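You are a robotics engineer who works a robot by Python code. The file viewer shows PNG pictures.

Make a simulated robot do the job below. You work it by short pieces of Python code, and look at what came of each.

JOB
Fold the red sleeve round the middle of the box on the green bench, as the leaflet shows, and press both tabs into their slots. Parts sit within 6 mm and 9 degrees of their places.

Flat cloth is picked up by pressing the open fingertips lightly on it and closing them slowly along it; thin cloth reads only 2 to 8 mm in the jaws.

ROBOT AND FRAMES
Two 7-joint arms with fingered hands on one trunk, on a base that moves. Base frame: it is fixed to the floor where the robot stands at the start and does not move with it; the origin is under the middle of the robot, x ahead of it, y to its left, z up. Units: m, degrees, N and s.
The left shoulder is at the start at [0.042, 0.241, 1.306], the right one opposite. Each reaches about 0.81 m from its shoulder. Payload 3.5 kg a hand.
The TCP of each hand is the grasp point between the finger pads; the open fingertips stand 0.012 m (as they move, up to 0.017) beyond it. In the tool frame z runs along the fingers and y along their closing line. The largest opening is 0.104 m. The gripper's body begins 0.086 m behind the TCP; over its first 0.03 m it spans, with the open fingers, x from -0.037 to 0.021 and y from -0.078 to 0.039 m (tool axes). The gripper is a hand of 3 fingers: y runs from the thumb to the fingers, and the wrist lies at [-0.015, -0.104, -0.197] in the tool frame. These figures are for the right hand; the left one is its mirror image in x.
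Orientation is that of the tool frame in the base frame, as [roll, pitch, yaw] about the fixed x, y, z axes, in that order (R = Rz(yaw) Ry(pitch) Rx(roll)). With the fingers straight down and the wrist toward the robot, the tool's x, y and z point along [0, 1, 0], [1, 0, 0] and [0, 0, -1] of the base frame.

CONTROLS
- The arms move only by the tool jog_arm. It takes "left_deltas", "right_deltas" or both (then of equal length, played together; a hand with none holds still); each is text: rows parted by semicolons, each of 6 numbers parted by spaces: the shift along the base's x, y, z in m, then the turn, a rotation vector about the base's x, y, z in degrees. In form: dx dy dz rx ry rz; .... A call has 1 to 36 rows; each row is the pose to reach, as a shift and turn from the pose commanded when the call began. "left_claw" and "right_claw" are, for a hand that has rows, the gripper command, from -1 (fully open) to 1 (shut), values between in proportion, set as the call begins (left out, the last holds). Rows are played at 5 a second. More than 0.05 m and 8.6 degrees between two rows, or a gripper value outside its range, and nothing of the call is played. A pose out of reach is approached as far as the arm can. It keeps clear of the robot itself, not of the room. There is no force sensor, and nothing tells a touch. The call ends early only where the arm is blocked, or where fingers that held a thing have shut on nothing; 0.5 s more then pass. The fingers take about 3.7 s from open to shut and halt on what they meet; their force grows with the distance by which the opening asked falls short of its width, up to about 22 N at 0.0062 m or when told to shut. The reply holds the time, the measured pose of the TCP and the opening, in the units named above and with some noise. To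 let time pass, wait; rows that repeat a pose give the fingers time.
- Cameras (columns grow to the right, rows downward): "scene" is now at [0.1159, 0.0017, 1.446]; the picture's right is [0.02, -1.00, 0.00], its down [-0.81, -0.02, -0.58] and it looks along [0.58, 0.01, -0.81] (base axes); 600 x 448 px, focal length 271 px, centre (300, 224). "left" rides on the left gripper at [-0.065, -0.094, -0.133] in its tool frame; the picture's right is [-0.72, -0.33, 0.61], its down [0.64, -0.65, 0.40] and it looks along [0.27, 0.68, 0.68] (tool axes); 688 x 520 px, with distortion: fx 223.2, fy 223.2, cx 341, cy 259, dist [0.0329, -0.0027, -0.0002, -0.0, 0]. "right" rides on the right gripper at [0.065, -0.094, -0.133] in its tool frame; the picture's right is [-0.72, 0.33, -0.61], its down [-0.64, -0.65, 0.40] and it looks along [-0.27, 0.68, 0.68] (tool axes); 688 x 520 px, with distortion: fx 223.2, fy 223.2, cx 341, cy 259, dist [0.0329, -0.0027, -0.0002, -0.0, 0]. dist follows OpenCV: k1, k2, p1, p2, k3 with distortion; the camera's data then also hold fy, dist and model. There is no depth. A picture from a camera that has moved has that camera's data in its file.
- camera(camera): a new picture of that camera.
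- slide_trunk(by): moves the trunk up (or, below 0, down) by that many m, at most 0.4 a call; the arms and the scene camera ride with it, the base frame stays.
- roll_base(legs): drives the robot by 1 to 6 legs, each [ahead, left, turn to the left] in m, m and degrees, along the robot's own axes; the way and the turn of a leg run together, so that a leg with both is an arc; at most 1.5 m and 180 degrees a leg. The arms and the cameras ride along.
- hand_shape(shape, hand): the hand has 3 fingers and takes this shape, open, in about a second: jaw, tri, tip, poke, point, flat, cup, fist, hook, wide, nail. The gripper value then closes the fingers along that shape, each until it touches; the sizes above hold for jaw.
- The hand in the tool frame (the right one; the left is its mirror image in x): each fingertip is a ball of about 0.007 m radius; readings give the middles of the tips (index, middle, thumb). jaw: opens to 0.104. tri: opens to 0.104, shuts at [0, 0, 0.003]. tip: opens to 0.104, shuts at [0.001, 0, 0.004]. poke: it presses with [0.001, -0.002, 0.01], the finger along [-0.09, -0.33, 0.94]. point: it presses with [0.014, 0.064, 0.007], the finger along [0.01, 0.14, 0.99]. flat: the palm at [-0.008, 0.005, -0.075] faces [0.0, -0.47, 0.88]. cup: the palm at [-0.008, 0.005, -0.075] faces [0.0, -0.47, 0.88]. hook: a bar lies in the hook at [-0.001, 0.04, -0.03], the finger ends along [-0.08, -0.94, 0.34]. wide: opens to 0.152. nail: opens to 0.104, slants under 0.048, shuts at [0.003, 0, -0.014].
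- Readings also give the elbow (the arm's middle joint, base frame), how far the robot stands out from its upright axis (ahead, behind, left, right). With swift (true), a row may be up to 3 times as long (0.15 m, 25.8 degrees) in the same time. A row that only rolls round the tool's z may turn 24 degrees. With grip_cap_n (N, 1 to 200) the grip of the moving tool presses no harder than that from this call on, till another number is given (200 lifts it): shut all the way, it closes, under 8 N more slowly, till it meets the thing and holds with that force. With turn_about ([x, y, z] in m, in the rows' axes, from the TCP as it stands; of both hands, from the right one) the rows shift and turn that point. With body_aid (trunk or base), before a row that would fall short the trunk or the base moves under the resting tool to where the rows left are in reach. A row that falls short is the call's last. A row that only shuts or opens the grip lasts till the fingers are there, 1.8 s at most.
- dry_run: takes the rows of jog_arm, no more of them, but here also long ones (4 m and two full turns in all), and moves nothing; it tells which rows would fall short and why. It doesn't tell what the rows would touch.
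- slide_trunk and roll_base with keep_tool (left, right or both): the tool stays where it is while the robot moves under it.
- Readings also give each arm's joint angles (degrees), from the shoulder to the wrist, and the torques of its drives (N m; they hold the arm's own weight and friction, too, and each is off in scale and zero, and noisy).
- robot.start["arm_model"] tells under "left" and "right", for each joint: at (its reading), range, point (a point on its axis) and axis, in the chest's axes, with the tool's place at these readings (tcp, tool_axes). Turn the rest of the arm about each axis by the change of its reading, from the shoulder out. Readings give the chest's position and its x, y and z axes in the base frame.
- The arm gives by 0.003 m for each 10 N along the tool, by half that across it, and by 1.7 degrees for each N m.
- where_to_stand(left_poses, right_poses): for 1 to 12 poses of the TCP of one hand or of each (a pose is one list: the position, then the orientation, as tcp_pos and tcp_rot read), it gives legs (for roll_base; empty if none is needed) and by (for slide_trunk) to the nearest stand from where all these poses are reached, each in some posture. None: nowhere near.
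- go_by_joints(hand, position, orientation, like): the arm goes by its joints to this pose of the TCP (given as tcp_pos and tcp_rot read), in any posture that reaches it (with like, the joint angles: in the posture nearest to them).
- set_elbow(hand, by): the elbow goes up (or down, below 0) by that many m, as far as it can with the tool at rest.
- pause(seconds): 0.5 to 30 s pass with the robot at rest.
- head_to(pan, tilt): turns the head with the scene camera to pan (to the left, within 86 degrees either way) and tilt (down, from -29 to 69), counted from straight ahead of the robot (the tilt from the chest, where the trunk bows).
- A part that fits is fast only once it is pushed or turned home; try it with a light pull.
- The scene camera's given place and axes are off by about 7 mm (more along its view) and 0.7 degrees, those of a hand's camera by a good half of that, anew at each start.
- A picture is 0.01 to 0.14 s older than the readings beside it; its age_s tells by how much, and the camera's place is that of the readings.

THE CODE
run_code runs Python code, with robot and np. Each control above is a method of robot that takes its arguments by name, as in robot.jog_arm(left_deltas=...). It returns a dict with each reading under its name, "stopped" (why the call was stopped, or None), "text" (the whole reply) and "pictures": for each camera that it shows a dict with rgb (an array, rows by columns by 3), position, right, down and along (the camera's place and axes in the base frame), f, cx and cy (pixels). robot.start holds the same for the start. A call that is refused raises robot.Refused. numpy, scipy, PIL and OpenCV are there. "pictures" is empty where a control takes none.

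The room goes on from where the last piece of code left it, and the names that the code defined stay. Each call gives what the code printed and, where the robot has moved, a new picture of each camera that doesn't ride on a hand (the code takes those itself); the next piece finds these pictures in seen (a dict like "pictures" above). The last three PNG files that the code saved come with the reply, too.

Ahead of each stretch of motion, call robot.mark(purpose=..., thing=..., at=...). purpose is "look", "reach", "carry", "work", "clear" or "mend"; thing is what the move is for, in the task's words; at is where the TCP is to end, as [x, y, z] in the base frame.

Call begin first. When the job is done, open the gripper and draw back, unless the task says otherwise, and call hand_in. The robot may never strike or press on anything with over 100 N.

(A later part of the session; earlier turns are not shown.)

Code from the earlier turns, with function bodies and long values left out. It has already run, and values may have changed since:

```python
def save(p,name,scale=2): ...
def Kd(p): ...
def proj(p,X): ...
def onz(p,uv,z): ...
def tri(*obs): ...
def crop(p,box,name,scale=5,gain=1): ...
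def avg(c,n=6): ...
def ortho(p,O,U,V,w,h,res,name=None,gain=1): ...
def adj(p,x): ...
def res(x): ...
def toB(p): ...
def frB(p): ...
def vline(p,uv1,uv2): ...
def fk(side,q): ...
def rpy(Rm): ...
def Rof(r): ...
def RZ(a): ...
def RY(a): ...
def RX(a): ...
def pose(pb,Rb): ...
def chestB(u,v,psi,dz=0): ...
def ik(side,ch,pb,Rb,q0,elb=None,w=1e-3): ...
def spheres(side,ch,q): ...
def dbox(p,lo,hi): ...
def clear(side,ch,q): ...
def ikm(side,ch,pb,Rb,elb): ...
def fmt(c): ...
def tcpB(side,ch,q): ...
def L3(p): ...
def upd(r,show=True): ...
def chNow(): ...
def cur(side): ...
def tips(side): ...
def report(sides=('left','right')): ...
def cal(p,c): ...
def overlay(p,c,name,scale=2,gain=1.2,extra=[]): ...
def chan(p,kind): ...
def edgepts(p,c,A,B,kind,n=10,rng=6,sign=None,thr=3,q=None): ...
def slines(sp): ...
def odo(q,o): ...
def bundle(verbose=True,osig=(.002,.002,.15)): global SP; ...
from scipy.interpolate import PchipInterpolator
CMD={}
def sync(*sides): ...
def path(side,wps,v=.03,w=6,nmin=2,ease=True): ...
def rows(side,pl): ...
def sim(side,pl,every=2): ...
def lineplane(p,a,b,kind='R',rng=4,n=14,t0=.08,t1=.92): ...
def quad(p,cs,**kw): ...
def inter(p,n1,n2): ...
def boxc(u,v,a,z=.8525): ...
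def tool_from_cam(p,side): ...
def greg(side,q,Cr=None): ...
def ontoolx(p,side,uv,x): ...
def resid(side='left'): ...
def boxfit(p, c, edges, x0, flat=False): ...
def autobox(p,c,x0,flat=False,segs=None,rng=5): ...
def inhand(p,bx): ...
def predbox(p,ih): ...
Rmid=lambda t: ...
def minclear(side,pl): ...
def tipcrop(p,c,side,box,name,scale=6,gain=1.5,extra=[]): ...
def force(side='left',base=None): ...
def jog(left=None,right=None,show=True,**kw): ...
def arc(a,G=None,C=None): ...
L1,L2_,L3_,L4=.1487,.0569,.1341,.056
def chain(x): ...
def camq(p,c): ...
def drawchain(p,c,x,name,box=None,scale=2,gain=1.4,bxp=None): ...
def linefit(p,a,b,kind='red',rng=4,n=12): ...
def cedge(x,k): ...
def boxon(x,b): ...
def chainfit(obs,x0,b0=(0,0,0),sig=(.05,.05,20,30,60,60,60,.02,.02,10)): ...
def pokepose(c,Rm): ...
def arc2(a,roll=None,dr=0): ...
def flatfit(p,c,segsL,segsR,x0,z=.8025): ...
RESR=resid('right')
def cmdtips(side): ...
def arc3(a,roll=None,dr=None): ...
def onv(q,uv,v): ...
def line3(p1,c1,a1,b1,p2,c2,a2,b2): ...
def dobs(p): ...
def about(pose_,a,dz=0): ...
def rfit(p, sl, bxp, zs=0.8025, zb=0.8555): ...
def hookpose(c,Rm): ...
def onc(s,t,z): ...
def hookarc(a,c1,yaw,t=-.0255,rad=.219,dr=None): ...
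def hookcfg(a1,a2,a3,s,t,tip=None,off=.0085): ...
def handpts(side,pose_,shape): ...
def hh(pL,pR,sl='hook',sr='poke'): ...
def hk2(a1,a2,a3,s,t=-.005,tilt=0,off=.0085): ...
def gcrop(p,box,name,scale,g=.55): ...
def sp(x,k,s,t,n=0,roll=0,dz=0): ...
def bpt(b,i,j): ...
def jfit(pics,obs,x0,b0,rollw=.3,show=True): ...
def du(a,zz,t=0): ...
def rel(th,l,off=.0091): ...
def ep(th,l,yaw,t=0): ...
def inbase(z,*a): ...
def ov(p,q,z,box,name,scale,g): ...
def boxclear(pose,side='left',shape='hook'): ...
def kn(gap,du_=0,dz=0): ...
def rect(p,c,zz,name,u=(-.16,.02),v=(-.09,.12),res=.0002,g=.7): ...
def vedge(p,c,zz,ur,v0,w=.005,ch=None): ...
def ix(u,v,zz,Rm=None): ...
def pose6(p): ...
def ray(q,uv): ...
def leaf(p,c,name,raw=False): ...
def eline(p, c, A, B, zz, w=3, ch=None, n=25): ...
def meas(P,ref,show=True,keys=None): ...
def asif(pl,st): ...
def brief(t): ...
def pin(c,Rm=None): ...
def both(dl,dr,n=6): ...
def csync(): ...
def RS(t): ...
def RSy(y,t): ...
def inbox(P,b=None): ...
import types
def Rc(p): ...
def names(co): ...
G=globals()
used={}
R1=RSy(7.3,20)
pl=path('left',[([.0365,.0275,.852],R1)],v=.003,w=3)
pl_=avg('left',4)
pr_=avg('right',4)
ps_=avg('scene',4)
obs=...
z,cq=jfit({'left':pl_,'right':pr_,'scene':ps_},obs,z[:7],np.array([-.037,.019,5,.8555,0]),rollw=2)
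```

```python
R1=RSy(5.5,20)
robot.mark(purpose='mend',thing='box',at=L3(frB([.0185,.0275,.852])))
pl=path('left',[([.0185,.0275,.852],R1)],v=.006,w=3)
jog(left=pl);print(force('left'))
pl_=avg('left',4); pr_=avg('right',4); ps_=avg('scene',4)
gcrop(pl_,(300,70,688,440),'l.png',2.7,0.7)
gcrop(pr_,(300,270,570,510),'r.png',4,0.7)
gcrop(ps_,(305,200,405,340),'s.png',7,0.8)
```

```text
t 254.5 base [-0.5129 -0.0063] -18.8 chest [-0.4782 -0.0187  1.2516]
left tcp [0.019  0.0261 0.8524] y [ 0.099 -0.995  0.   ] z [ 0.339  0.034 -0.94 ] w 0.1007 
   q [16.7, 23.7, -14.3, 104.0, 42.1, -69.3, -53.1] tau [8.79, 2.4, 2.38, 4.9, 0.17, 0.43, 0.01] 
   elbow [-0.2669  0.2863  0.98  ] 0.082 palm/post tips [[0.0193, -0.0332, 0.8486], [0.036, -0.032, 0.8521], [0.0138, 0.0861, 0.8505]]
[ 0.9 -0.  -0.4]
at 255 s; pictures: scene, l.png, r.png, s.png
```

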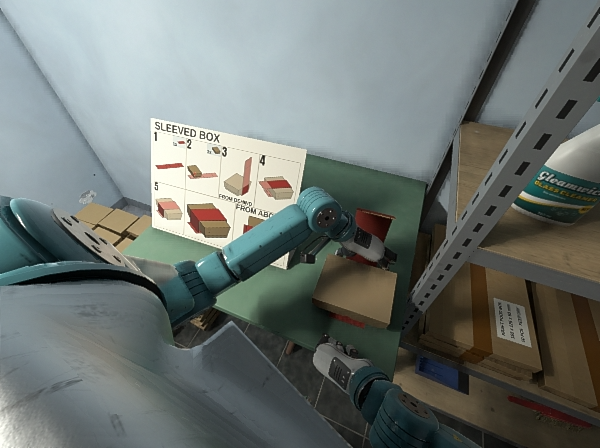

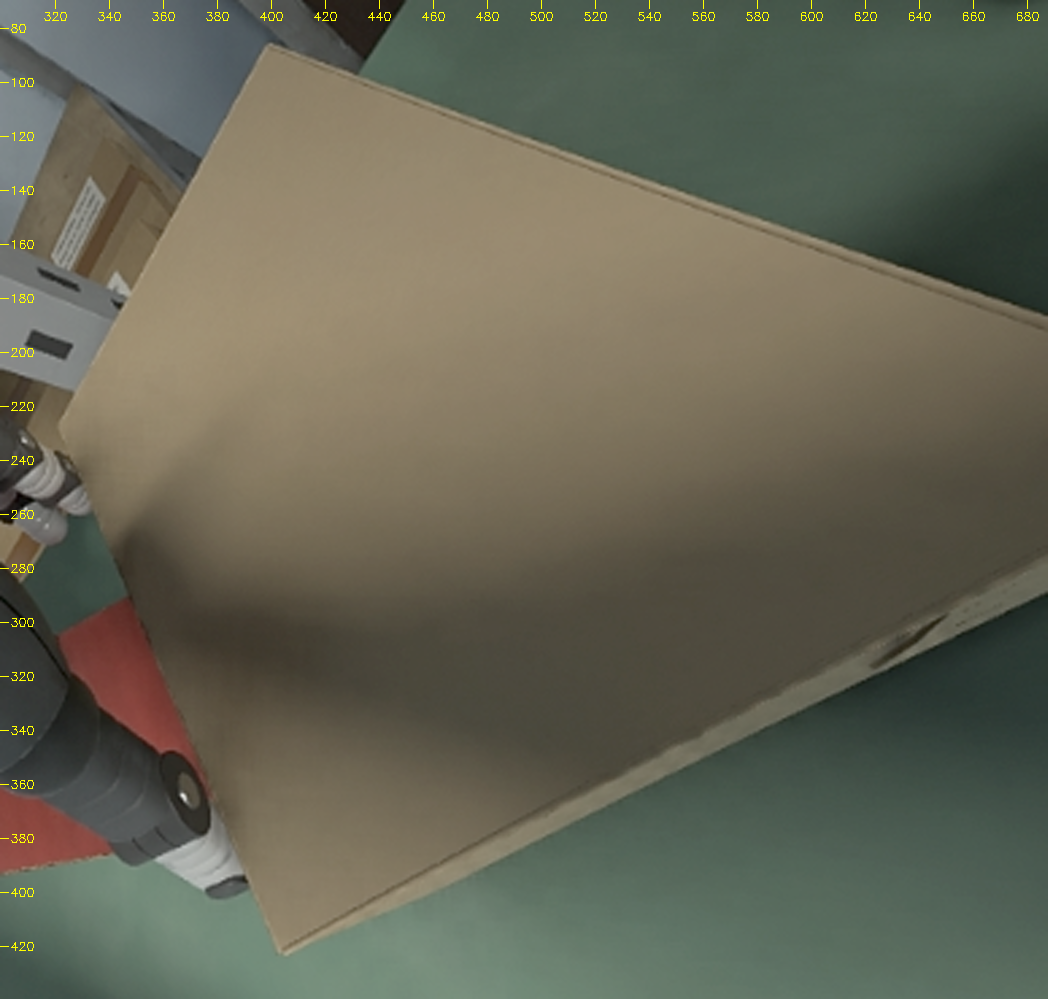

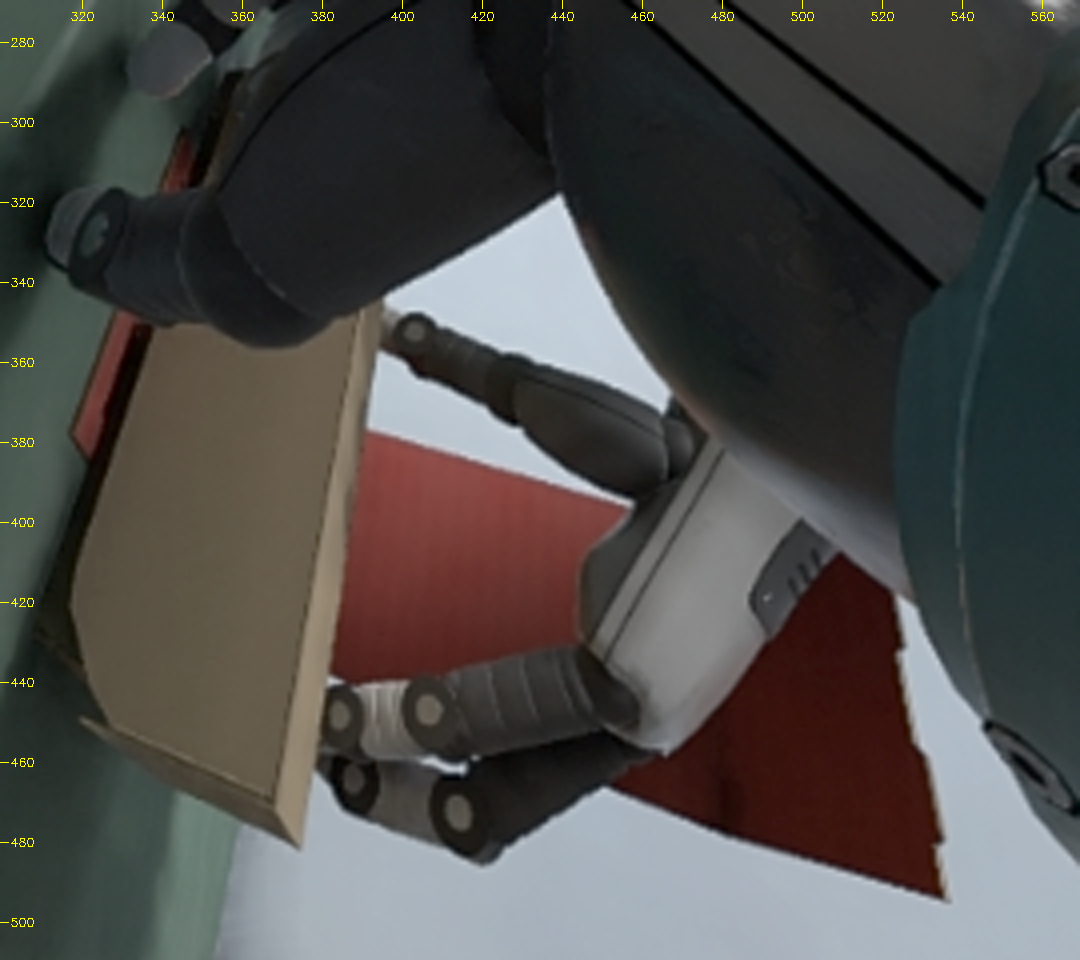

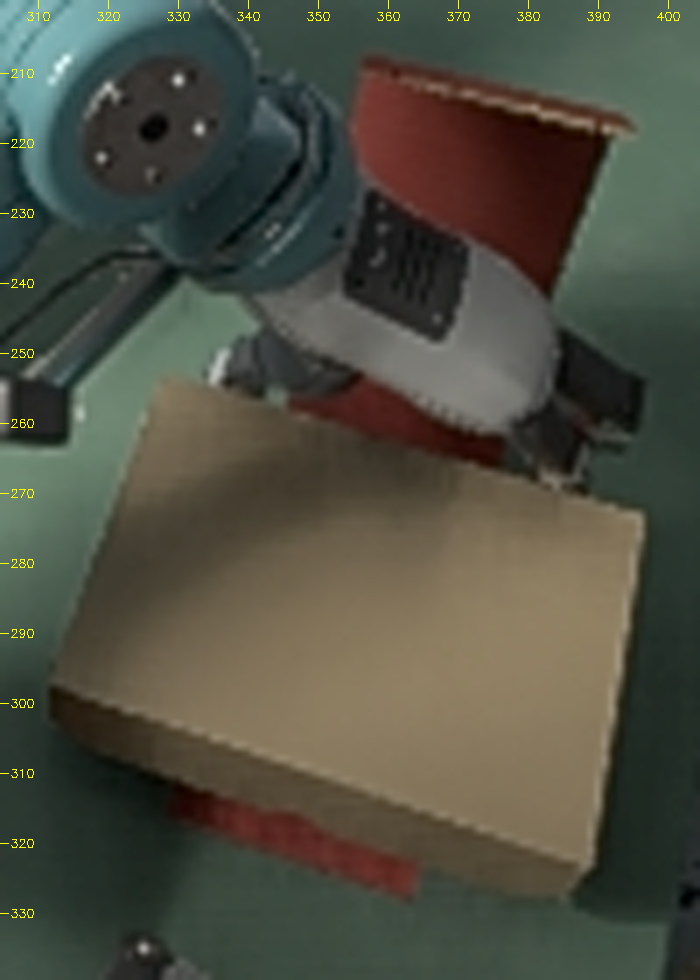

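```python
obs=[('left',('b',1,-1),(321,226.5)),('left',('b',1,1),(404,423)),('left',('b',-1,-1),(399,85.3)),
('right',(0,0,.04),(345.7,301.5)),('right',(0,0,-.04),(317.3,378)),('right',('b',-1,-1),(374,481.5)),('right',(3,L4,-.04),(536.5,494.5)),
('scene',('b',1,1),(327.3,253.3)),('scene',('b',1,-1),(396.6,272.8)),('scene',('b',-1,-1),(389.2,322.8)),('scene',('b',-1,1),(311.7,297.7)),('scene',(0,0,.04),(328.4,315.7)),('scene',(0,0,-.04),(363.3,327.7)),('scene',(3,L4,-.04),(395,218))]
z,cq=jfit({'left':pl_,'right':pr_,'scene':ps_},[o for o in obs if not(o[0]=='right' and o[1][0]=='b')],z[:7],np.array([-.057,.019,3,.8555,0]),rollw=2)
print('NR in right',proj(cq['right'],frB(bpt(z[8:13],-1,-1))),'FR',proj(cq['right'],frB(bpt(z[8:13],1,-1))))
print(inbox(tips('left'),z[8:13]),inbox(tips('right'),z[8:13]))
gcrop(pr_,(300,400,400,500),'r.png',9,0.7)
```

```text
sleeve [ 0.0258  0.0269  3.7576  0.0001 38.1907 54.2233 47.1366  0.0538] total 139.6 box [-0.0568  0.021   3.0766  0.8553 -0.3141] cams [ 0.0001 -0.0001 -0.0004 -0.1268  0.1733  0.2302  0.0003  0.0002  0.0006  0.0697 -0.1658  0.001  -0.0004 -0.0001  0.0004  0.0183  0.0773 -0.229 ]
res [[0.0, 0.7], [0.0, -0.2], [-0.1, -0.2], [-0.3, 0.0], [0.3, -0.0], [-0.0, 0.0], [0.1, -0.4], [0.2, -0.1], [0.2, 0.5], [-0.5, -0.2], [-0.2, 0.2], [0.1, -0.1], [0.1, 0.0]]
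box rel (ideal -0.0676,0) [-0.0828 -0.0004] c3 [0.0648 0.0293 0.9707] end [0.0223 0.0265 1.007 ] slot [-0.1091  0.0181  0.8015]
NR in right [[368.4549 473.0191]] FR [[374.0827 482.5057]]
[[ 0.0731 -0.0582 -0.0067]
 [ 0.0898 -0.058  -0.0032]
 [ 0.074   0.0611 -0.0049]] [[-0.1187  0.0205 -0.0456]
 [-0.1475 -0.0011 -0.0014]
 [-0.1201 -0.02   -0.0449]]
at 255 s; pictures: r.png
```

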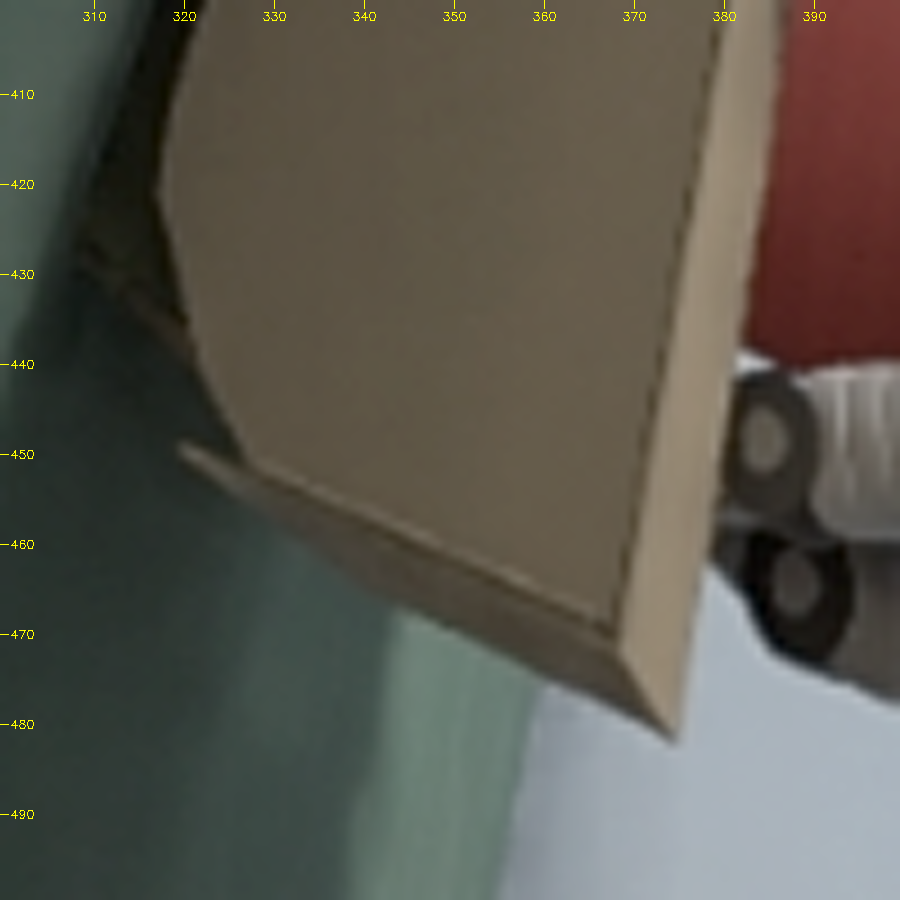

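```python
c1=z[:2].copy();ya=z[2]
def PB(a,t,zz): return np.r_[c1,0]+du(a,zz,t)
pR_,RR_=cur('right');TR=(tips('right')-pR_)@RR_;TRm=(TR[0]+TR[2])/2;print(np.round(TR,4))
Rq=RZ(2.2)@CMD['right'][1]
def two(a,t,zz,Rm=None):
    Rm=Rq if Rm is None else Rm;return (PB(a,t,zz)-Rm@TRm,Rm)
R1=RSy(ya+1,20)
plL=path('left',[([.0185,.0275,.872],R1),([-.010,.026,.95],R1),([-.012,.026,1.03],R1)],v=.016,w=3)
plR=path('right',[(CMD['right'][0]+[0,0,.010],None),two(-.165,0,.823),two(-.1411,0,.823)],v=.0062,w=3)
print(len(plL),len(plR))
n=max(len(plL),len(plR));plL+= [plL[-1]]*(n-len(plL));plR+=[plR[-1]]*(n-len(plR))
print(minclear('left',plL),minclear('right',plR),min(hh(a,b,'jaw','poke') for a,b in zip(plL,plR)))
t_=robot.dry_run(left_deltas=rows('left',plL),right_deltas=rows('right',plR))['text'];print(t_)
if 'every row' in t_ and minclear('left',plL)[0]>.02 and minclear('right',plR)[0]>.02:
    robot.mark(purpose='mend',thing='box',at=L3(frB(plR[-1][0])))
    jog(left=plL,right=plR)
    pl_=avg('left',4); pr_=avg('right',4); ps_=avg('scene',4)
    gcrop(pl_,(200,100,600,460),'l.png',2.6,0.7)
    gcrop(pr_,(270,220,570,520),'r.png',3.4,0.7)
    gcrop(ps_,(305,200,405,340),'s.png',7,0.8)
```

```text
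[[-0.0004  0.019   0.0024]
 [-0.0095 -0.0038 -0.049 ]
 [-0.0014 -0.0215  0.0022]]
14 14
(np.float64(0.082), 'palm', 'board') (np.float64(0.044), 'palm', 'bench') 0.128
every row is in reach
left fingertips at the last pose, as now bent (base frame): [[0.567, -0.128, 1.026], [0.582, -0.121, 1.03], [0.523, -0.017, 1.028]]
right fingertips at the last pose, as now bent (base frame): [[0.445, -0.096, 0.822], [0.427, -0.127, 0.867], [0.46, -0.134, 0.824]]
t 257.8 base [-0.5129 -0.0063] -18.8 chest [-0.4781 -0.0186  1.2516]
left tcp [-0.0115  0.0266  1.0306] y [ 0.089 -0.996  0.003] z [ 0.338  0.027 -0.941] w 0.1007 
   q [32.6, 26.0, -10.7, 125.3, 50.0, -99.0, -33.6] tau [10.1, 2.62, 2.46, 2.7, 0.01, 0.64, 0.01] 
   elbow [-0.2012  0.2763  1.02  ] 0.083 palm/post tips [[-0.0118, -0.0327, 1.027], [0.0049, -0.0317, 1.0305], [-0.0161, 0.0866, 1.0285]]
right tcp [-0.1166  0.019   0.8234] y [-0.034  0.999 -0.001] z [ 0.666  0.021 -0.745] w 0.0318 
   q [54.8, 9.0, -99.5, 94.6, 13.0, -34.1, -11.4] tau [9.4, -3.42, 5.25, 3.06, -0.15, 0.65, 0.02] 
   elbow [-0.3269 -0.3434  1.0464] 0.054 palm/bench tips [[-0.1144, 0.0406, 0.8202], [-0.1418, 0.0148, 0.8642], [-0.1147, -0.0038, 0.8224]]
at 258 s; pictures: scene, l.png, r.png, s.png
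```

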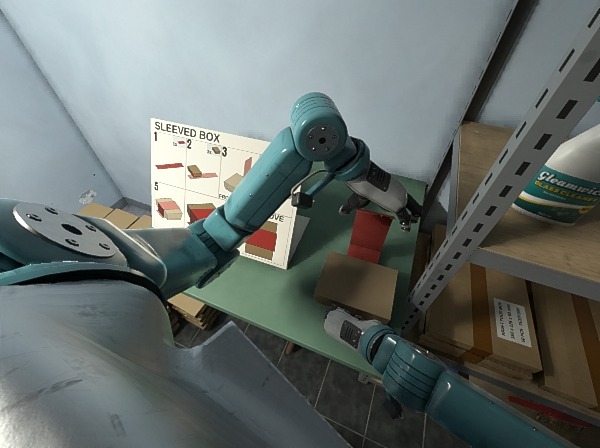

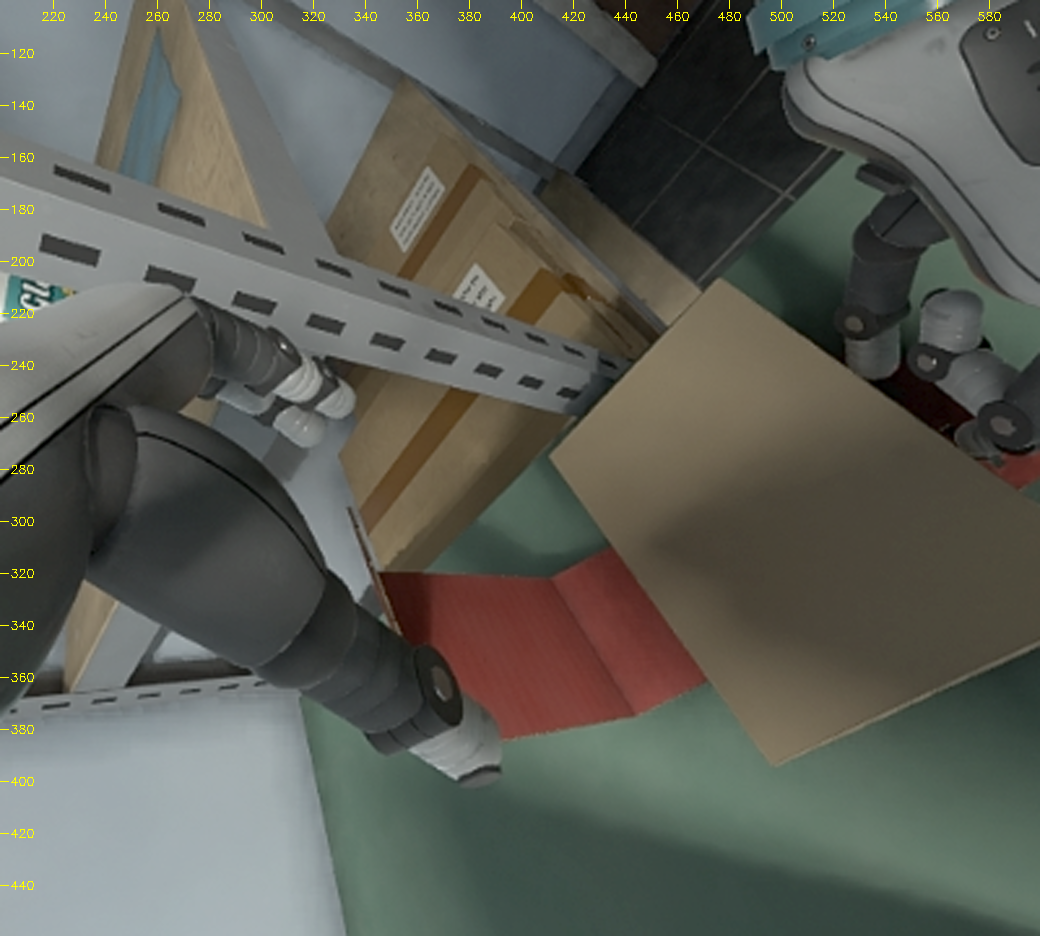

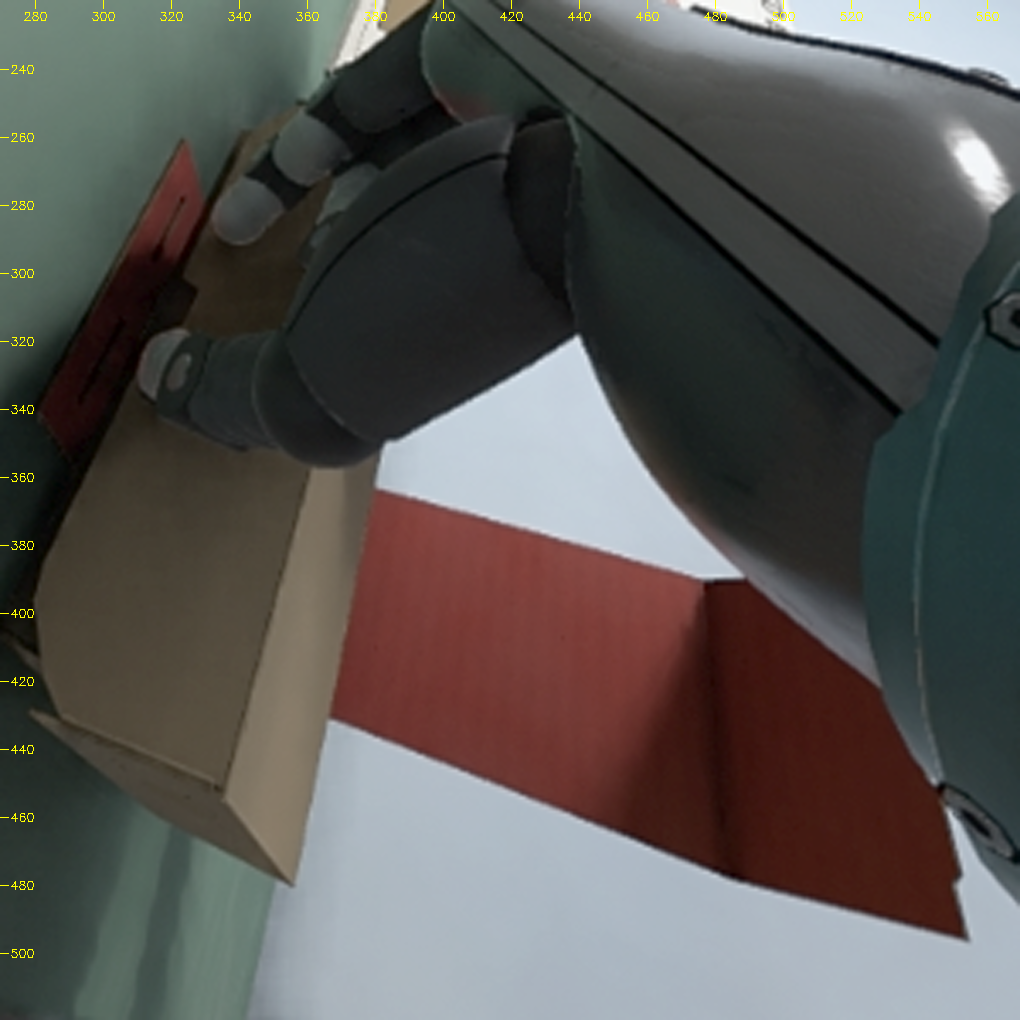

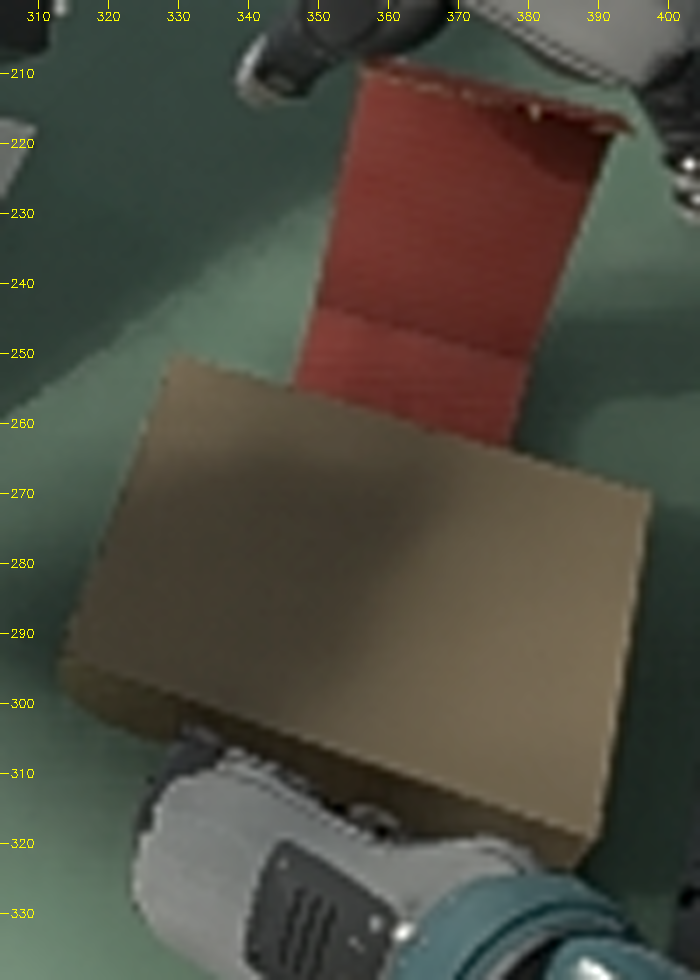

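```python
obs=[('left',('b',1,-1),(411,275)),('left',('b',1,1),(497.5,394.3)),('left',('b',-1,-1),(476.3,206.5)),('left',(2,0,-.04),(412.3,321.5)),('left',(2,0,.04),(444.3,374.5)),('left',(3,0,-.04),(345.5,320)),
('right',(0,0,.04),(323.8,260.3)),('right',(0,0,-.04),(280.5,339)),('right',('b',-1,-1),(334.5,453.5)),('right',('b',1,-1),(356,480.3)),('right',(3,L4,-.04),(554.5,496)),('right',(3,0,.04),(477,390.5)),('right',(3,0,-.04),(485,478)),
('scene',('b',1,1),(328.8,250.3)),('scene',('b',1,-1),(397.6,269.8)),('scene',('b',-1,-1),(390,319.2)),('scene',('b',-1,1),(313,293.7)),('scene',(3,L4,-.04),(395,218))]
z,cq=jfit({'left':pl_,'right':pr_,'scene':ps_},obs,z[:7],np.array([-.047,.019,3,.8555,0]),rollw=2)
print(inbox(tips('right'),z[8:13]))
drawchain(pr_,'right',z[:7],'r.png',box=(260,240,380,380),scale=7,gain=2.5)
```

```text
sleeve [ 0.025   0.0266  3.6369  0.1375 35.0324 57.0916 46.645  -0.1322] total 138.8 box [-0.0468  0.0218  2.8698  0.8549  0.0595] cams [-0.0006  0.      0.0007  0.2059  0.0993  0.038   0.0008  0.      0.0018 -0.295   0.056  -0.0327 -0.0002 -0.0001  0.0001  0.0859  0.0699 -0.1923]
res [[0.3, 0.5], [0.1, -0.2], [0.1, 0.1], [-0.2, 0.5], [0.6, -0.2], [-1.0, -0.5], [0.3, -0.1], [0.2, 0.1], [0.2, 0.1], [-0.1, 0.1], [0.1, -0.1], [-0.6, -0.6], [-0.1, 0.3], [0.1, -0.4], [-0.0, 0.0], [0.1, 0.2], [-0.2, -0.1], [0.1, 0.2]]
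box rel (ideal -0.0676,0) [-0.0719 -0.0003] c3 [0.0661 0.0296 0.9685] end [0.024  0.027  1.0053] slot [-0.11    0.018   0.8014]
[[-0.0666  0.0222 -0.0347]
 [-0.0952 -0.0022  0.0093]
 [-0.0691 -0.0222 -0.0325]]
at 258 s; pictures: r.png
```

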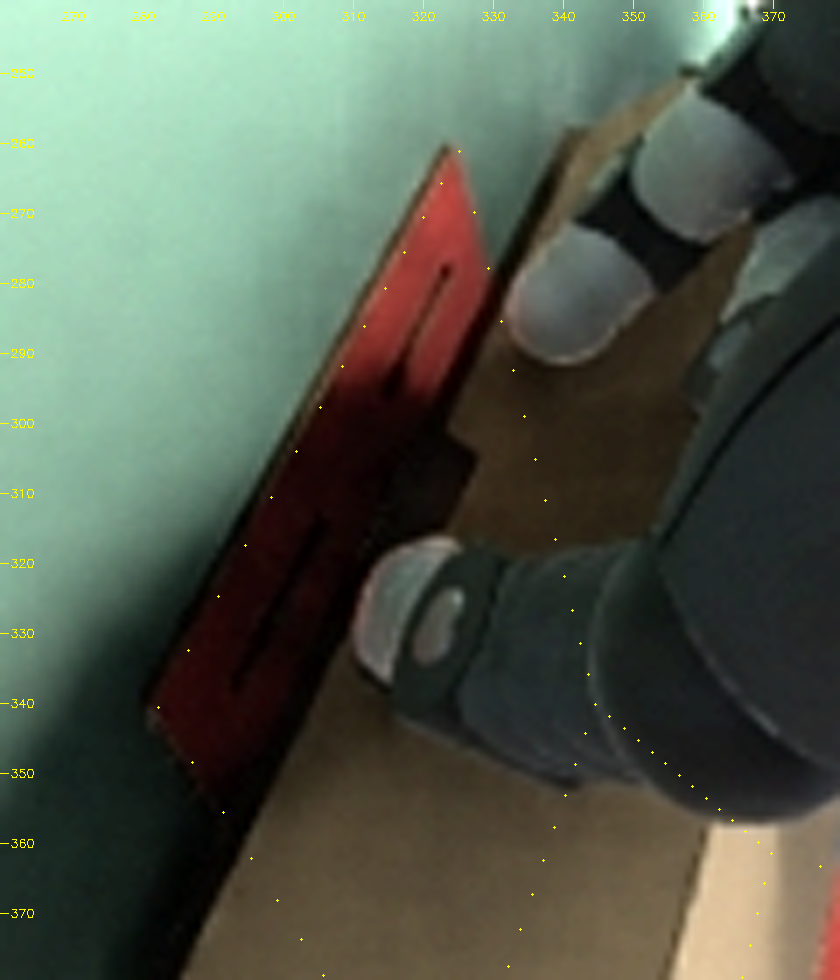

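```python
from scipy.optimize import minimize
def caps(pts_):
    o=[]
    for (a,ra),(b,rb) in zip(pts_[:-1],pts_[1:]):
        for w in np.linspace(0,1,4):o.append((np.array(a)*(1-w)+np.array(b)*w,ra*(1-w)+rb*w))
    return o
OJ=caps([([0,-.06,.002],.007),([0,-.052,-.015],.008),([-.005,-.042,-.045],.012),([-.012,-.025,-.075],.016)])+caps([([-.005,.057,.002],.007),([-.007,.056,-.035],.009),([-.008,.04,-.075],.012)])+caps([([.0104,.0595,.004],.007),([.011,.066,-.038],.009),([.012,.04,-.075],.012)])+caps([([0,.03,-.085],.02),([0,0,-.098],.026),([.005,-.03,-.115],.028),([.015,-.06,-.145],.036),([.015,-.104,-.197],.046)])
OJP=np.array([a for a,b in OJ]);OJR=np.array([b for a,b in OJ])
def ojs(pose_): return pose_[0]+OJP@pose_[1].T,OJR
def pts2(a):
    A=np.radians(np.cumsum(a));d=np.c_[np.cos(A),np.sin(A)];P=np.vstack([[0,0],np.cumsum(d*np.array([L2_,L3_,L4])[:,None],0)]);return P+[0,.8013],d
def gaps(a,S_,Rr_):
    Q=(S_-np.r_[c1,0])@RZ(ya);P,d=pts2(a);o=[]
    for k,l in enumerate((L2_,L3_,L4)):
        w=Q[:,[0,2]]-P[k];s=w@d[k];n_=w@[d[k][1],-d[k][0]]
        o.append(np.sqrt(n_**2+(s-np.clip(s,0,l))**2+np.maximum(abs(Q[:,1])-.04,0)**2)-Rr_-.0015)
    return np.array(o)
def fsim(a0,seq,brel=-.069,rest=None,every=1):
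    a=np.array(a0,float);TY=23.;KK=.03/TY*np.pi/180
    def grav(a):
        P,d=pts2(a);return .35*sum(l*(P[k,1]+P[k+1,1])/2 for k,l in enumerate((L2_,L3_,L4)))
    if rest is None:rest=a+np.array([(grav(a+e*.01)-grav(a))/.01 for e in np.eye(3)])/KK
    BE=np.array([PB(brel+i*.0608,0,.8533) for i in(-1,1)])
    for i,(S_,Rr_) in enumerate(seq):
        S2=np.vstack([S_,BE]);R2=np.r_[Rr_,.002,.002]
        def E(b):
            e=abs(b-rest);return (KK*np.where(e<TY,e*e/2,TY*e-TY*TY/2).sum()+grav(b))*1e3+1e-3*((b-a)**2).sum()
        s=minimize(E,a,method='SLSQP',bounds=[(x_-3,x_+3) for x_ in a],constraints={'type':'ineq','fun':lambda b:1e3*gaps(b,S2,R2).min(0)})
        a=s.x;e=a-rest;rest=rest+e-np.clip(e,-TY,TY);g=gaps(a,S_,Rr_)
        if i%every==0 or i==len(seq)-1:
            k,j=np.unravel_index(g.argmin(),g.shape);print(i,np.round(a),'gap',round(g.min(),4),'panel',k+2,'sph',j,'c3',np.round(pts2(a)[0][2],3),'end',np.round(pts2(a)[0][3],4))
    return a,rest
R1=RSy(ya,18)
def LP(a,zz,t=.004,tilt=18): return (PB(a,t,zz),RSy(ya,tilt))
wA=[LP(.03,1.035),LP(.085,1.005),LP(.092,.965),LP(.06,.94)]
wB=[LP(.0,.925),LP(-.045,.895),LP(-.06,.87,tilt=12)]
pl=path('left',wA+wB,v=.003,w=3)
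a_,rest_=fsim(z[4:7],[ojs(p_) for p_ in pl],every=5)
print(minclear('left',pl[::4]))
sim('left',path('left',wA+wB,v=.018,w=3))
```

```text
0 [35. 57. 47.] gap 0.0305 panel 4 sph 20 c3 [0.042 0.968] end [-0.0005  1.0049]
5 [35. 57. 47.] gap 0.0252 panel 4 sph 20 c3 [0.042 0.968] end [-0.0005  1.0049]
10 [35. 57. 47.] gap 0.0223 panel 4 sph 12 c3 [0.042 0.968] end [-0.0005  1.0049]
15 [35. 57. 47.] gap 0.0216 panel 4 sph 12 c3 [0.042 0.968] end [-0.0005  1.0049]
20 [35. 57. 47.] gap 0.0268 panel 4 sph 12 c3 [0.042 0.968] end [-0.0005  1.0049]
25 [35. 57. 47.] gap 0.0351 panel 4 sph 12 c3 [0.042 0.968] end [-0.0005  1.0049]
30 [35. 57. 47.] gap 0.0418 panel 4 sph 12 c3 [0.042 0.968] end [-0.0005  1.0049]
35 [35. 57. 47.] gap 0.0458 panel 4 sph 12 c3 [0.042 0.968] end [-0.0005  1.0049]
40 [35. 57. 47.] gap 0.0464 panel 4 sph 12 c3 [0.042 0.968] end [-0.0005  1.0049]
45 [35. 57. 47.] gap 0.0437 panel 3 sph 12 c3 [0.042 0.968] end [-0.0005  1.0049]
50 [35. 57. 47.] gap 0.0398 panel 3 sph 12 c3 [0.042 0.968] end [-0.0005  1.0049]
55 [35. 57. 47.] gap 0.0351 panel 3 sph 14 c3 [0.042 0.968] end [-0.0005  1.0049]
60 [35. 57. 47.] gap 0.0285 panel 3 sph 14 c3 [0.042 0.968] end [-0.0005  1.0049]
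65 [35. 57. 47.] gap 0.0139 panel 3 sph 15 c3 [0.042 0.968] end [-0.0005  1.0049]
70 [35. 57. 47.] gap -0.0 panel 4 sph 7 c3 [0.041 0.968] end [-0.0017  1.0047]
75 [39. 61. 47.] gap 0.0 panel 4 sph 7 c3 [0.021 0.969] end [-0.0264  0.9998]
80 [43. 64. 47.] gap 0.0 panel 3 sph 7 c3 [0.004 0.968] end [-0.0461  0.9937]
85 [46. 66. 47.] gap 0.0 panel 3 sph 7 c3 [-0.012  0.966] end [-0.0639  0.9861]
90 [49. 69. 47.] gap 0.0 panel 3 sph 7 c3 [-0.026  0.962] end [-0.0802  0.9771]
95 [52. 72. 47.] gap -0.0 panel 3 sph 7 c3 [-0.04   0.957] end [-0.0954  0.966 ]
100 [55. 76. 47.] gap 0.0 panel 3 sph 7 c3 [-0.054  0.95 ] end [-0.1103  0.9525]
105 [59. 78. 47.] gap 0.0 panel 3 sph 7 c3 [-0.068  0.942] end [-0.1244  0.9379]
110 [60. 84. 47.] gap -0.0 panel 3 sph 6 c3 [-0.079  0.93 ] end [-0.1341  0.9206]
115 [58. 91. 47.] gap 0.0 panel 3 sph 6 c3 [-0.086  0.917] end [-0.1399  0.9009]
120 [57. 98. 47.] gap 0.0 panel 3 sph 6 c3 [-0.091  0.904] end [-0.1431  0.8831]
(np.float64(0.069), 'wrist', 'leaf')
  0 [-0.006  0.027  1.031] [ 33.  26. -11. 124.  51. -99. -35.] 0.0 [-0.195  0.274  1.022] 0.083 palm/post
  2 [0.025 0.03  1.034] [ 37.  26. -10. 116.  53. -98. -39.] 0.0 [-0.18   0.27   1.034] 0.086 palm/post
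  4 [0.058 0.033 1.035] [ 42.  26. -10. 107.  54. -96. -44.] 0.0 [-0.165  0.264  1.047] 0.089 palm/post
  6 [0.093 0.035 1.022] [ 45.  26. -11.  97.  54. -92. -50.] 0.0 [-0.156  0.258  1.055] 0.098 palm/post
  8 [0.113 0.037 0.998] [ 45.  25. -12.  90.  53. -88. -54.] 0.0 [-0.156  0.254  1.054] 0.091 fore/leaf
  10 [0.117 0.037 0.963] [ 42.  24. -12.  87.  52. -84. -58.] 0.0 [-0.165  0.254  1.044] 0.071 fore/leaf
  12 [0.089 0.035 0.942] [ 36.  25. -12.  94.  51. -82. -56.] 0.0 [-0.188  0.264  1.025] 0.072 wrist/leaf
  14 [0.057 0.033 0.933] [ 30.  25. -12. 102.  49. -82. -52.] 0.0 [-0.21   0.274  1.01 ] 0.089 palm/board
  16 [0.023 0.031 0.924] [ 24.  25. -12. 109.  48. -82. -49.] 0.0 [-0.234  0.283  0.998] 0.087 palm/board
  18 [-0.008  0.029  0.906] [ 18.  25. -12. 115.  45. -80. -48.] 0.0 [-0.261  0.291  0.987] 0.085 palm/post
  20 [-0.028  0.027  0.884] [ 14.  25. -12. 115.  45. -79. -47.] 0.0 [-0.276  0.294  0.981] 0.086 palm/post
  22 [-0.034  0.027  0.87 ] [ 14.  24. -13. 112.  46. -79. -48.] 0.0 [-0.278  0.292  0.979] 0.087 palm/post
every row is in reach
left fingertips at the last pose, as now bent (base frame): [[0.544, -0.135, 0.867], [0.559, -0.128, 0.868], [0.502, -0.023, 0.868]]
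at 258 s; pictures: scene
```

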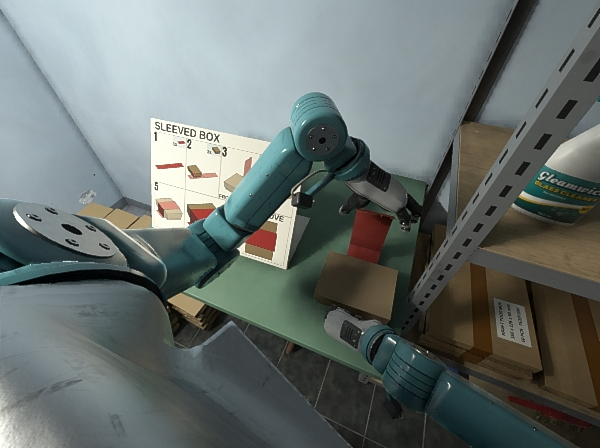

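```python
wA=[LP(.03,1.032),LP(.085,.995),LP(.10,.94),LP(.075,.895)]
wB=[LP(.02,.88),LP(-.05,.877),LP(-.075,.873,tilt=14),LP(-.08,.865,tilt=12)]
pl=path('left',wA+wB,v=.003,w=3)
a_,rest_=fsim(z[4:7],[ojs(p_) for p_ in pl],every=7)
print(minclear('left',pl[::4]),rest_)
SL_,RL_=ojs(pl[-1])
way=np.array([[-.135,.925],[-.145,.885],[-.152,.855],[-.152,.832],[-.1437,.822],[-.1437,.812]])
s_=np.r_[0,np.cumsum(np.linalg.norm(np.diff(way,axis=0),axis=1))];W=PchipInterpolator(s_,way)(np.linspace(0,s_[-1],90))
a2_,_=fsim(a_,[(np.vstack([SL_,PB(w[0],0,w[1])]),np.r_[RL_,.007]) for w in W],rest=rest_,every=5)
```

```text
0 [35. 57. 47.] gap 0.0304 panel 4 sph 20 c3 [0.042 0.968] end [-0.0005  1.0049]
7 [35. 57. 47.] gap 0.0227 panel 4 sph 20 c3 [0.042 0.968] end [-0.0005  1.0049]
14 [35. 57. 47.] gap 0.0188 panel 4 sph 12 c3 [0.042 0.968] end [-0.0005  1.0049]
21 [35. 57. 47.] gap 0.0264 panel 4 sph 12 c3 [0.042 0.968] end [-0.0005  1.0049]
28 [35. 57. 47.] gap 0.0362 panel 4 sph 12 c3 [0.042 0.968] end [-0.0005  1.0049]
35 [35. 57. 47.] gap 0.0402 panel 4 sph 12 c3 [0.042 0.968] end [-0.0005  1.0049]
42 [35. 57. 47.] gap 0.0393 panel 3 sph 12 c3 [0.042 0.968] end [-0.0005  1.0049]
49 [35. 57. 47.] gap 0.0393 panel 3 sph 13 c3 [0.042 0.968] end [-0.0005  1.0049]
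56 [35. 57. 47.] gap 0.0366 panel 3 sph 14 c3 [0.042 0.968] end [-0.0005  1.0049]
63 [35. 57. 47.] gap 0.0273 panel 3 sph 9 c3 [0.042 0.968] end [-0.0005  1.0049]
70 [35. 57. 47.] gap 0.011 panel 3 sph 11 c3 [0.042 0.968] end [-0.0005  1.0049]
77 [37. 59. 47.] gap -0.0 panel 3 sph 11 c3 [0.031 0.969] end [-0.0138  1.0029]
84 [41. 62. 47.] gap -0.0 panel 3 sph 11 c3 [0.014 0.969] end [-0.0346  0.9979]
91 [46. 66. 47.] gap 0.0 panel 3 sph 11 c3 [-0.011  0.967] end [-0.0629  0.9868]
98 [51. 71. 47.] gap 0.0 panel 3 sph 11 c3 [-0.036  0.959] end [-0.0909  0.9699]
105 [56. 75. 47.] gap -0.0 panel 3 sph 9 c3 [-0.056  0.95 ] end [-0.1121  0.9521]
112 [61. 79. 47.] gap 0.0 panel 3 sph 7 c3 [-0.074  0.938] end [-0.1298  0.9316]
119 [68. 79. 47.] gap 0.0 panel 3 sph 6 c3 [-0.091  0.927] end [-0.1458  0.9139]
126 [74. 79. 47.] gap 0.0 panel 3 sph 6 c3 [-0.104  0.917] end [-0.157  0.898]
133 [80. 78. 47.] gap 0.0 panel 3 sph 6 c3 [-0.115  0.907] end [-0.1655  0.8828]
136 [83. 78. 47.] gap 0.0 panel 3 sph 6 c3 [-0.121  0.9  ] end [-0.1699  0.8739]
(np.float64(0.041), 'wrist', 'leaf') [60.3254 56.6106 46.3286]
0 [83. 78. 47.] gap -0.0 panel 3 sph 6 c3 [-0.121  0.9  ] end [-0.17    0.8739]
5 [83. 78. 47.] gap -0.0 panel 3 sph 6 c3 [-0.121  0.9  ] end [-0.17    0.8739]
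10 [83. 78. 47.] gap -0.0 panel 3 sph 6 c3 [-0.121  0.9  ] end [-0.17    0.8739]
15 [83. 78. 47.] gap -0.0 panel 3 sph 6 c3 [-0.121  0.9  ] end [-0.17    0.8739]
20 [83. 78. 47.] gap -0.0 panel 3 sph 6 c3 [-0.121  0.9  ] end [-0.17    0.8739]
25 [79. 83. 49.] gap -0.0 panel 4 sph 44 c3 [-0.117  0.899] end [-0.1646  0.8698]
30 [76. 87. 52.] gap 0.0 panel 4 sph 44 c3 [-0.114  0.897] end [-0.1602  0.8656]
35 [76. 89. 52.] gap 0.0 panel 4 sph 44 c3 [-0.115  0.892] end [-0.1601  0.8593]
40 [75. 91. 52.] gap 0.0 panel 4 sph 44 c3 [-0.116  0.888] end [-0.1599  0.8536]
45 [75. 93. 52.] gap 0.0 panel 4 sph 44 c3 [-0.117  0.884] end [-0.1595  0.8481]
50 [75. 95. 53.] gap -0.0 panel 4 sph 44 c3 [-0.117  0.88 ] end [-0.1589  0.8424]
55 [75. 97. 53.] gap 0.0 panel 4 sph 44 c3 [-0.118  0.875] end [-0.1581  0.8362]
60 [75. 99. 53.] gap 0.0 panel 4 sph 44 c3 [-0.119  0.87 ] end [-0.1571  0.8295]
65 [80. 95. 63.] gap -0.0 panel 4 sph 44 c3 [-0.124  0.869] end [-0.1539  0.8213]
70 [87. 93. 66.] gap 0.0 panel 4 sph 44 c3 [-0.131  0.859] end [-0.1545  0.8083]
75 [86. 98. 62.] gap 0.0009 panel 4 sph 44 c3 [-0.13  0.85] end [-0.1529  0.7988]
80 [ 76. 103.  68.] gap 0.0 panel 4 sph 44 c3 [-0.12   0.859] end [-0.142   0.8071]
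85 [ 75. 104.  71.] gap 0.0 panel 4 sph 44 c3 [-0.119  0.86 ] end [-0.1385  0.807 ]
89 [ 75. 104.  73.] gap -0.0 panel 4 sph 44 c3 [-0.119  0.859] end [-0.1367  0.8062]
at 258 s; pictures: none, as the robot has not moved
```

```python
Rq=RZ(0.8)@Rq
plL=path('left',[LP(.03,1.034),LP(.08,1.0),LP(.088,.94)],v=.017,w=3)
plR=[two(-.1400,0,.8225),two(-.1385,0,.822),two(-.1382,0,.822),two(-.1382,0,.8215),two(-.1405,0,.820),two(-.1412,0,.817),two(-.1412,0,.814),two(-.1412,0,.8115),two(-.1412,0,.810)]
n=max(len(plL),len(plR));plL+= [plL[-1]]*(n-len(plL));plR+=[plR[-1]]*(n-len(plR))
print(n,min(gaps(z[4:7],*ojs(p_)).min() for p_ in plL),minclear('left',plL))
robot.mark(purpose='reach',thing='red sleeve',at=L3(frB(plL[-1][0])))
jog(left=plL,right=plR);print(force('right',RESR))
pl_=avg('left',4); pr_=avg('right',4); ps_=avg('scene',4)
gcrop(pl_,(0,0,688,520),'l.png',1.5,0.7)
gcrop(pr_,(270,220,570,520),'r.png',3.4,0.6)
gcrop(ps_,(305,190,415,340),'s.png',6,0.8)
```

```text
14 0.01662109271832679 (np.float64(0.059), 'wrist', 'leaf')
t 261.0 base [-0.5129 -0.0063] -18.8 chest [-0.478  -0.0186  1.2516]
left tcp [0.1131 0.0378 0.9404] y [ 0.067 -0.998  0.002] z [ 0.303  0.019 -0.953] w 0.1007 
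   q [39.3, 23.9, -12.2, 86.8, 51.5, -81.0, -59.0] tau [12.45, 3.7, 2.85, 4.49, 0.32, 0.55, -0.01] 
   elbow [-0.1735  0.2573  1.0314] 0.059 wrist/leaf tips [[0.1114, -0.0214, 0.9369], [0.1282, -0.0208, 0.9398], [0.1098, 0.0979, 0.9383]]
right tcp [-0.1178  0.0176  0.8122] y [-0.053  0.999 -0.001] z [ 0.666  0.034 -0.745] w 0.0291 
   q [54.3, 8.9, -100.3, 92.3, 13.0, -31.3, -12.3] tau [8.86, -2.89, 5.17, 3.47, -0.19, 0.56, 0.07] 
   elbow [-0.3281 -0.3406  1.0442] 0.042 palm/bench tips [[-0.1161, 0.0392, 0.809], [-0.1428, 0.0119, 0.8523], [-0.1146, -0.0051, 0.8099]]
[-1.7 -2.6  2.3]
at 261 s; pictures: scene, l.png, r.png, s.png
```

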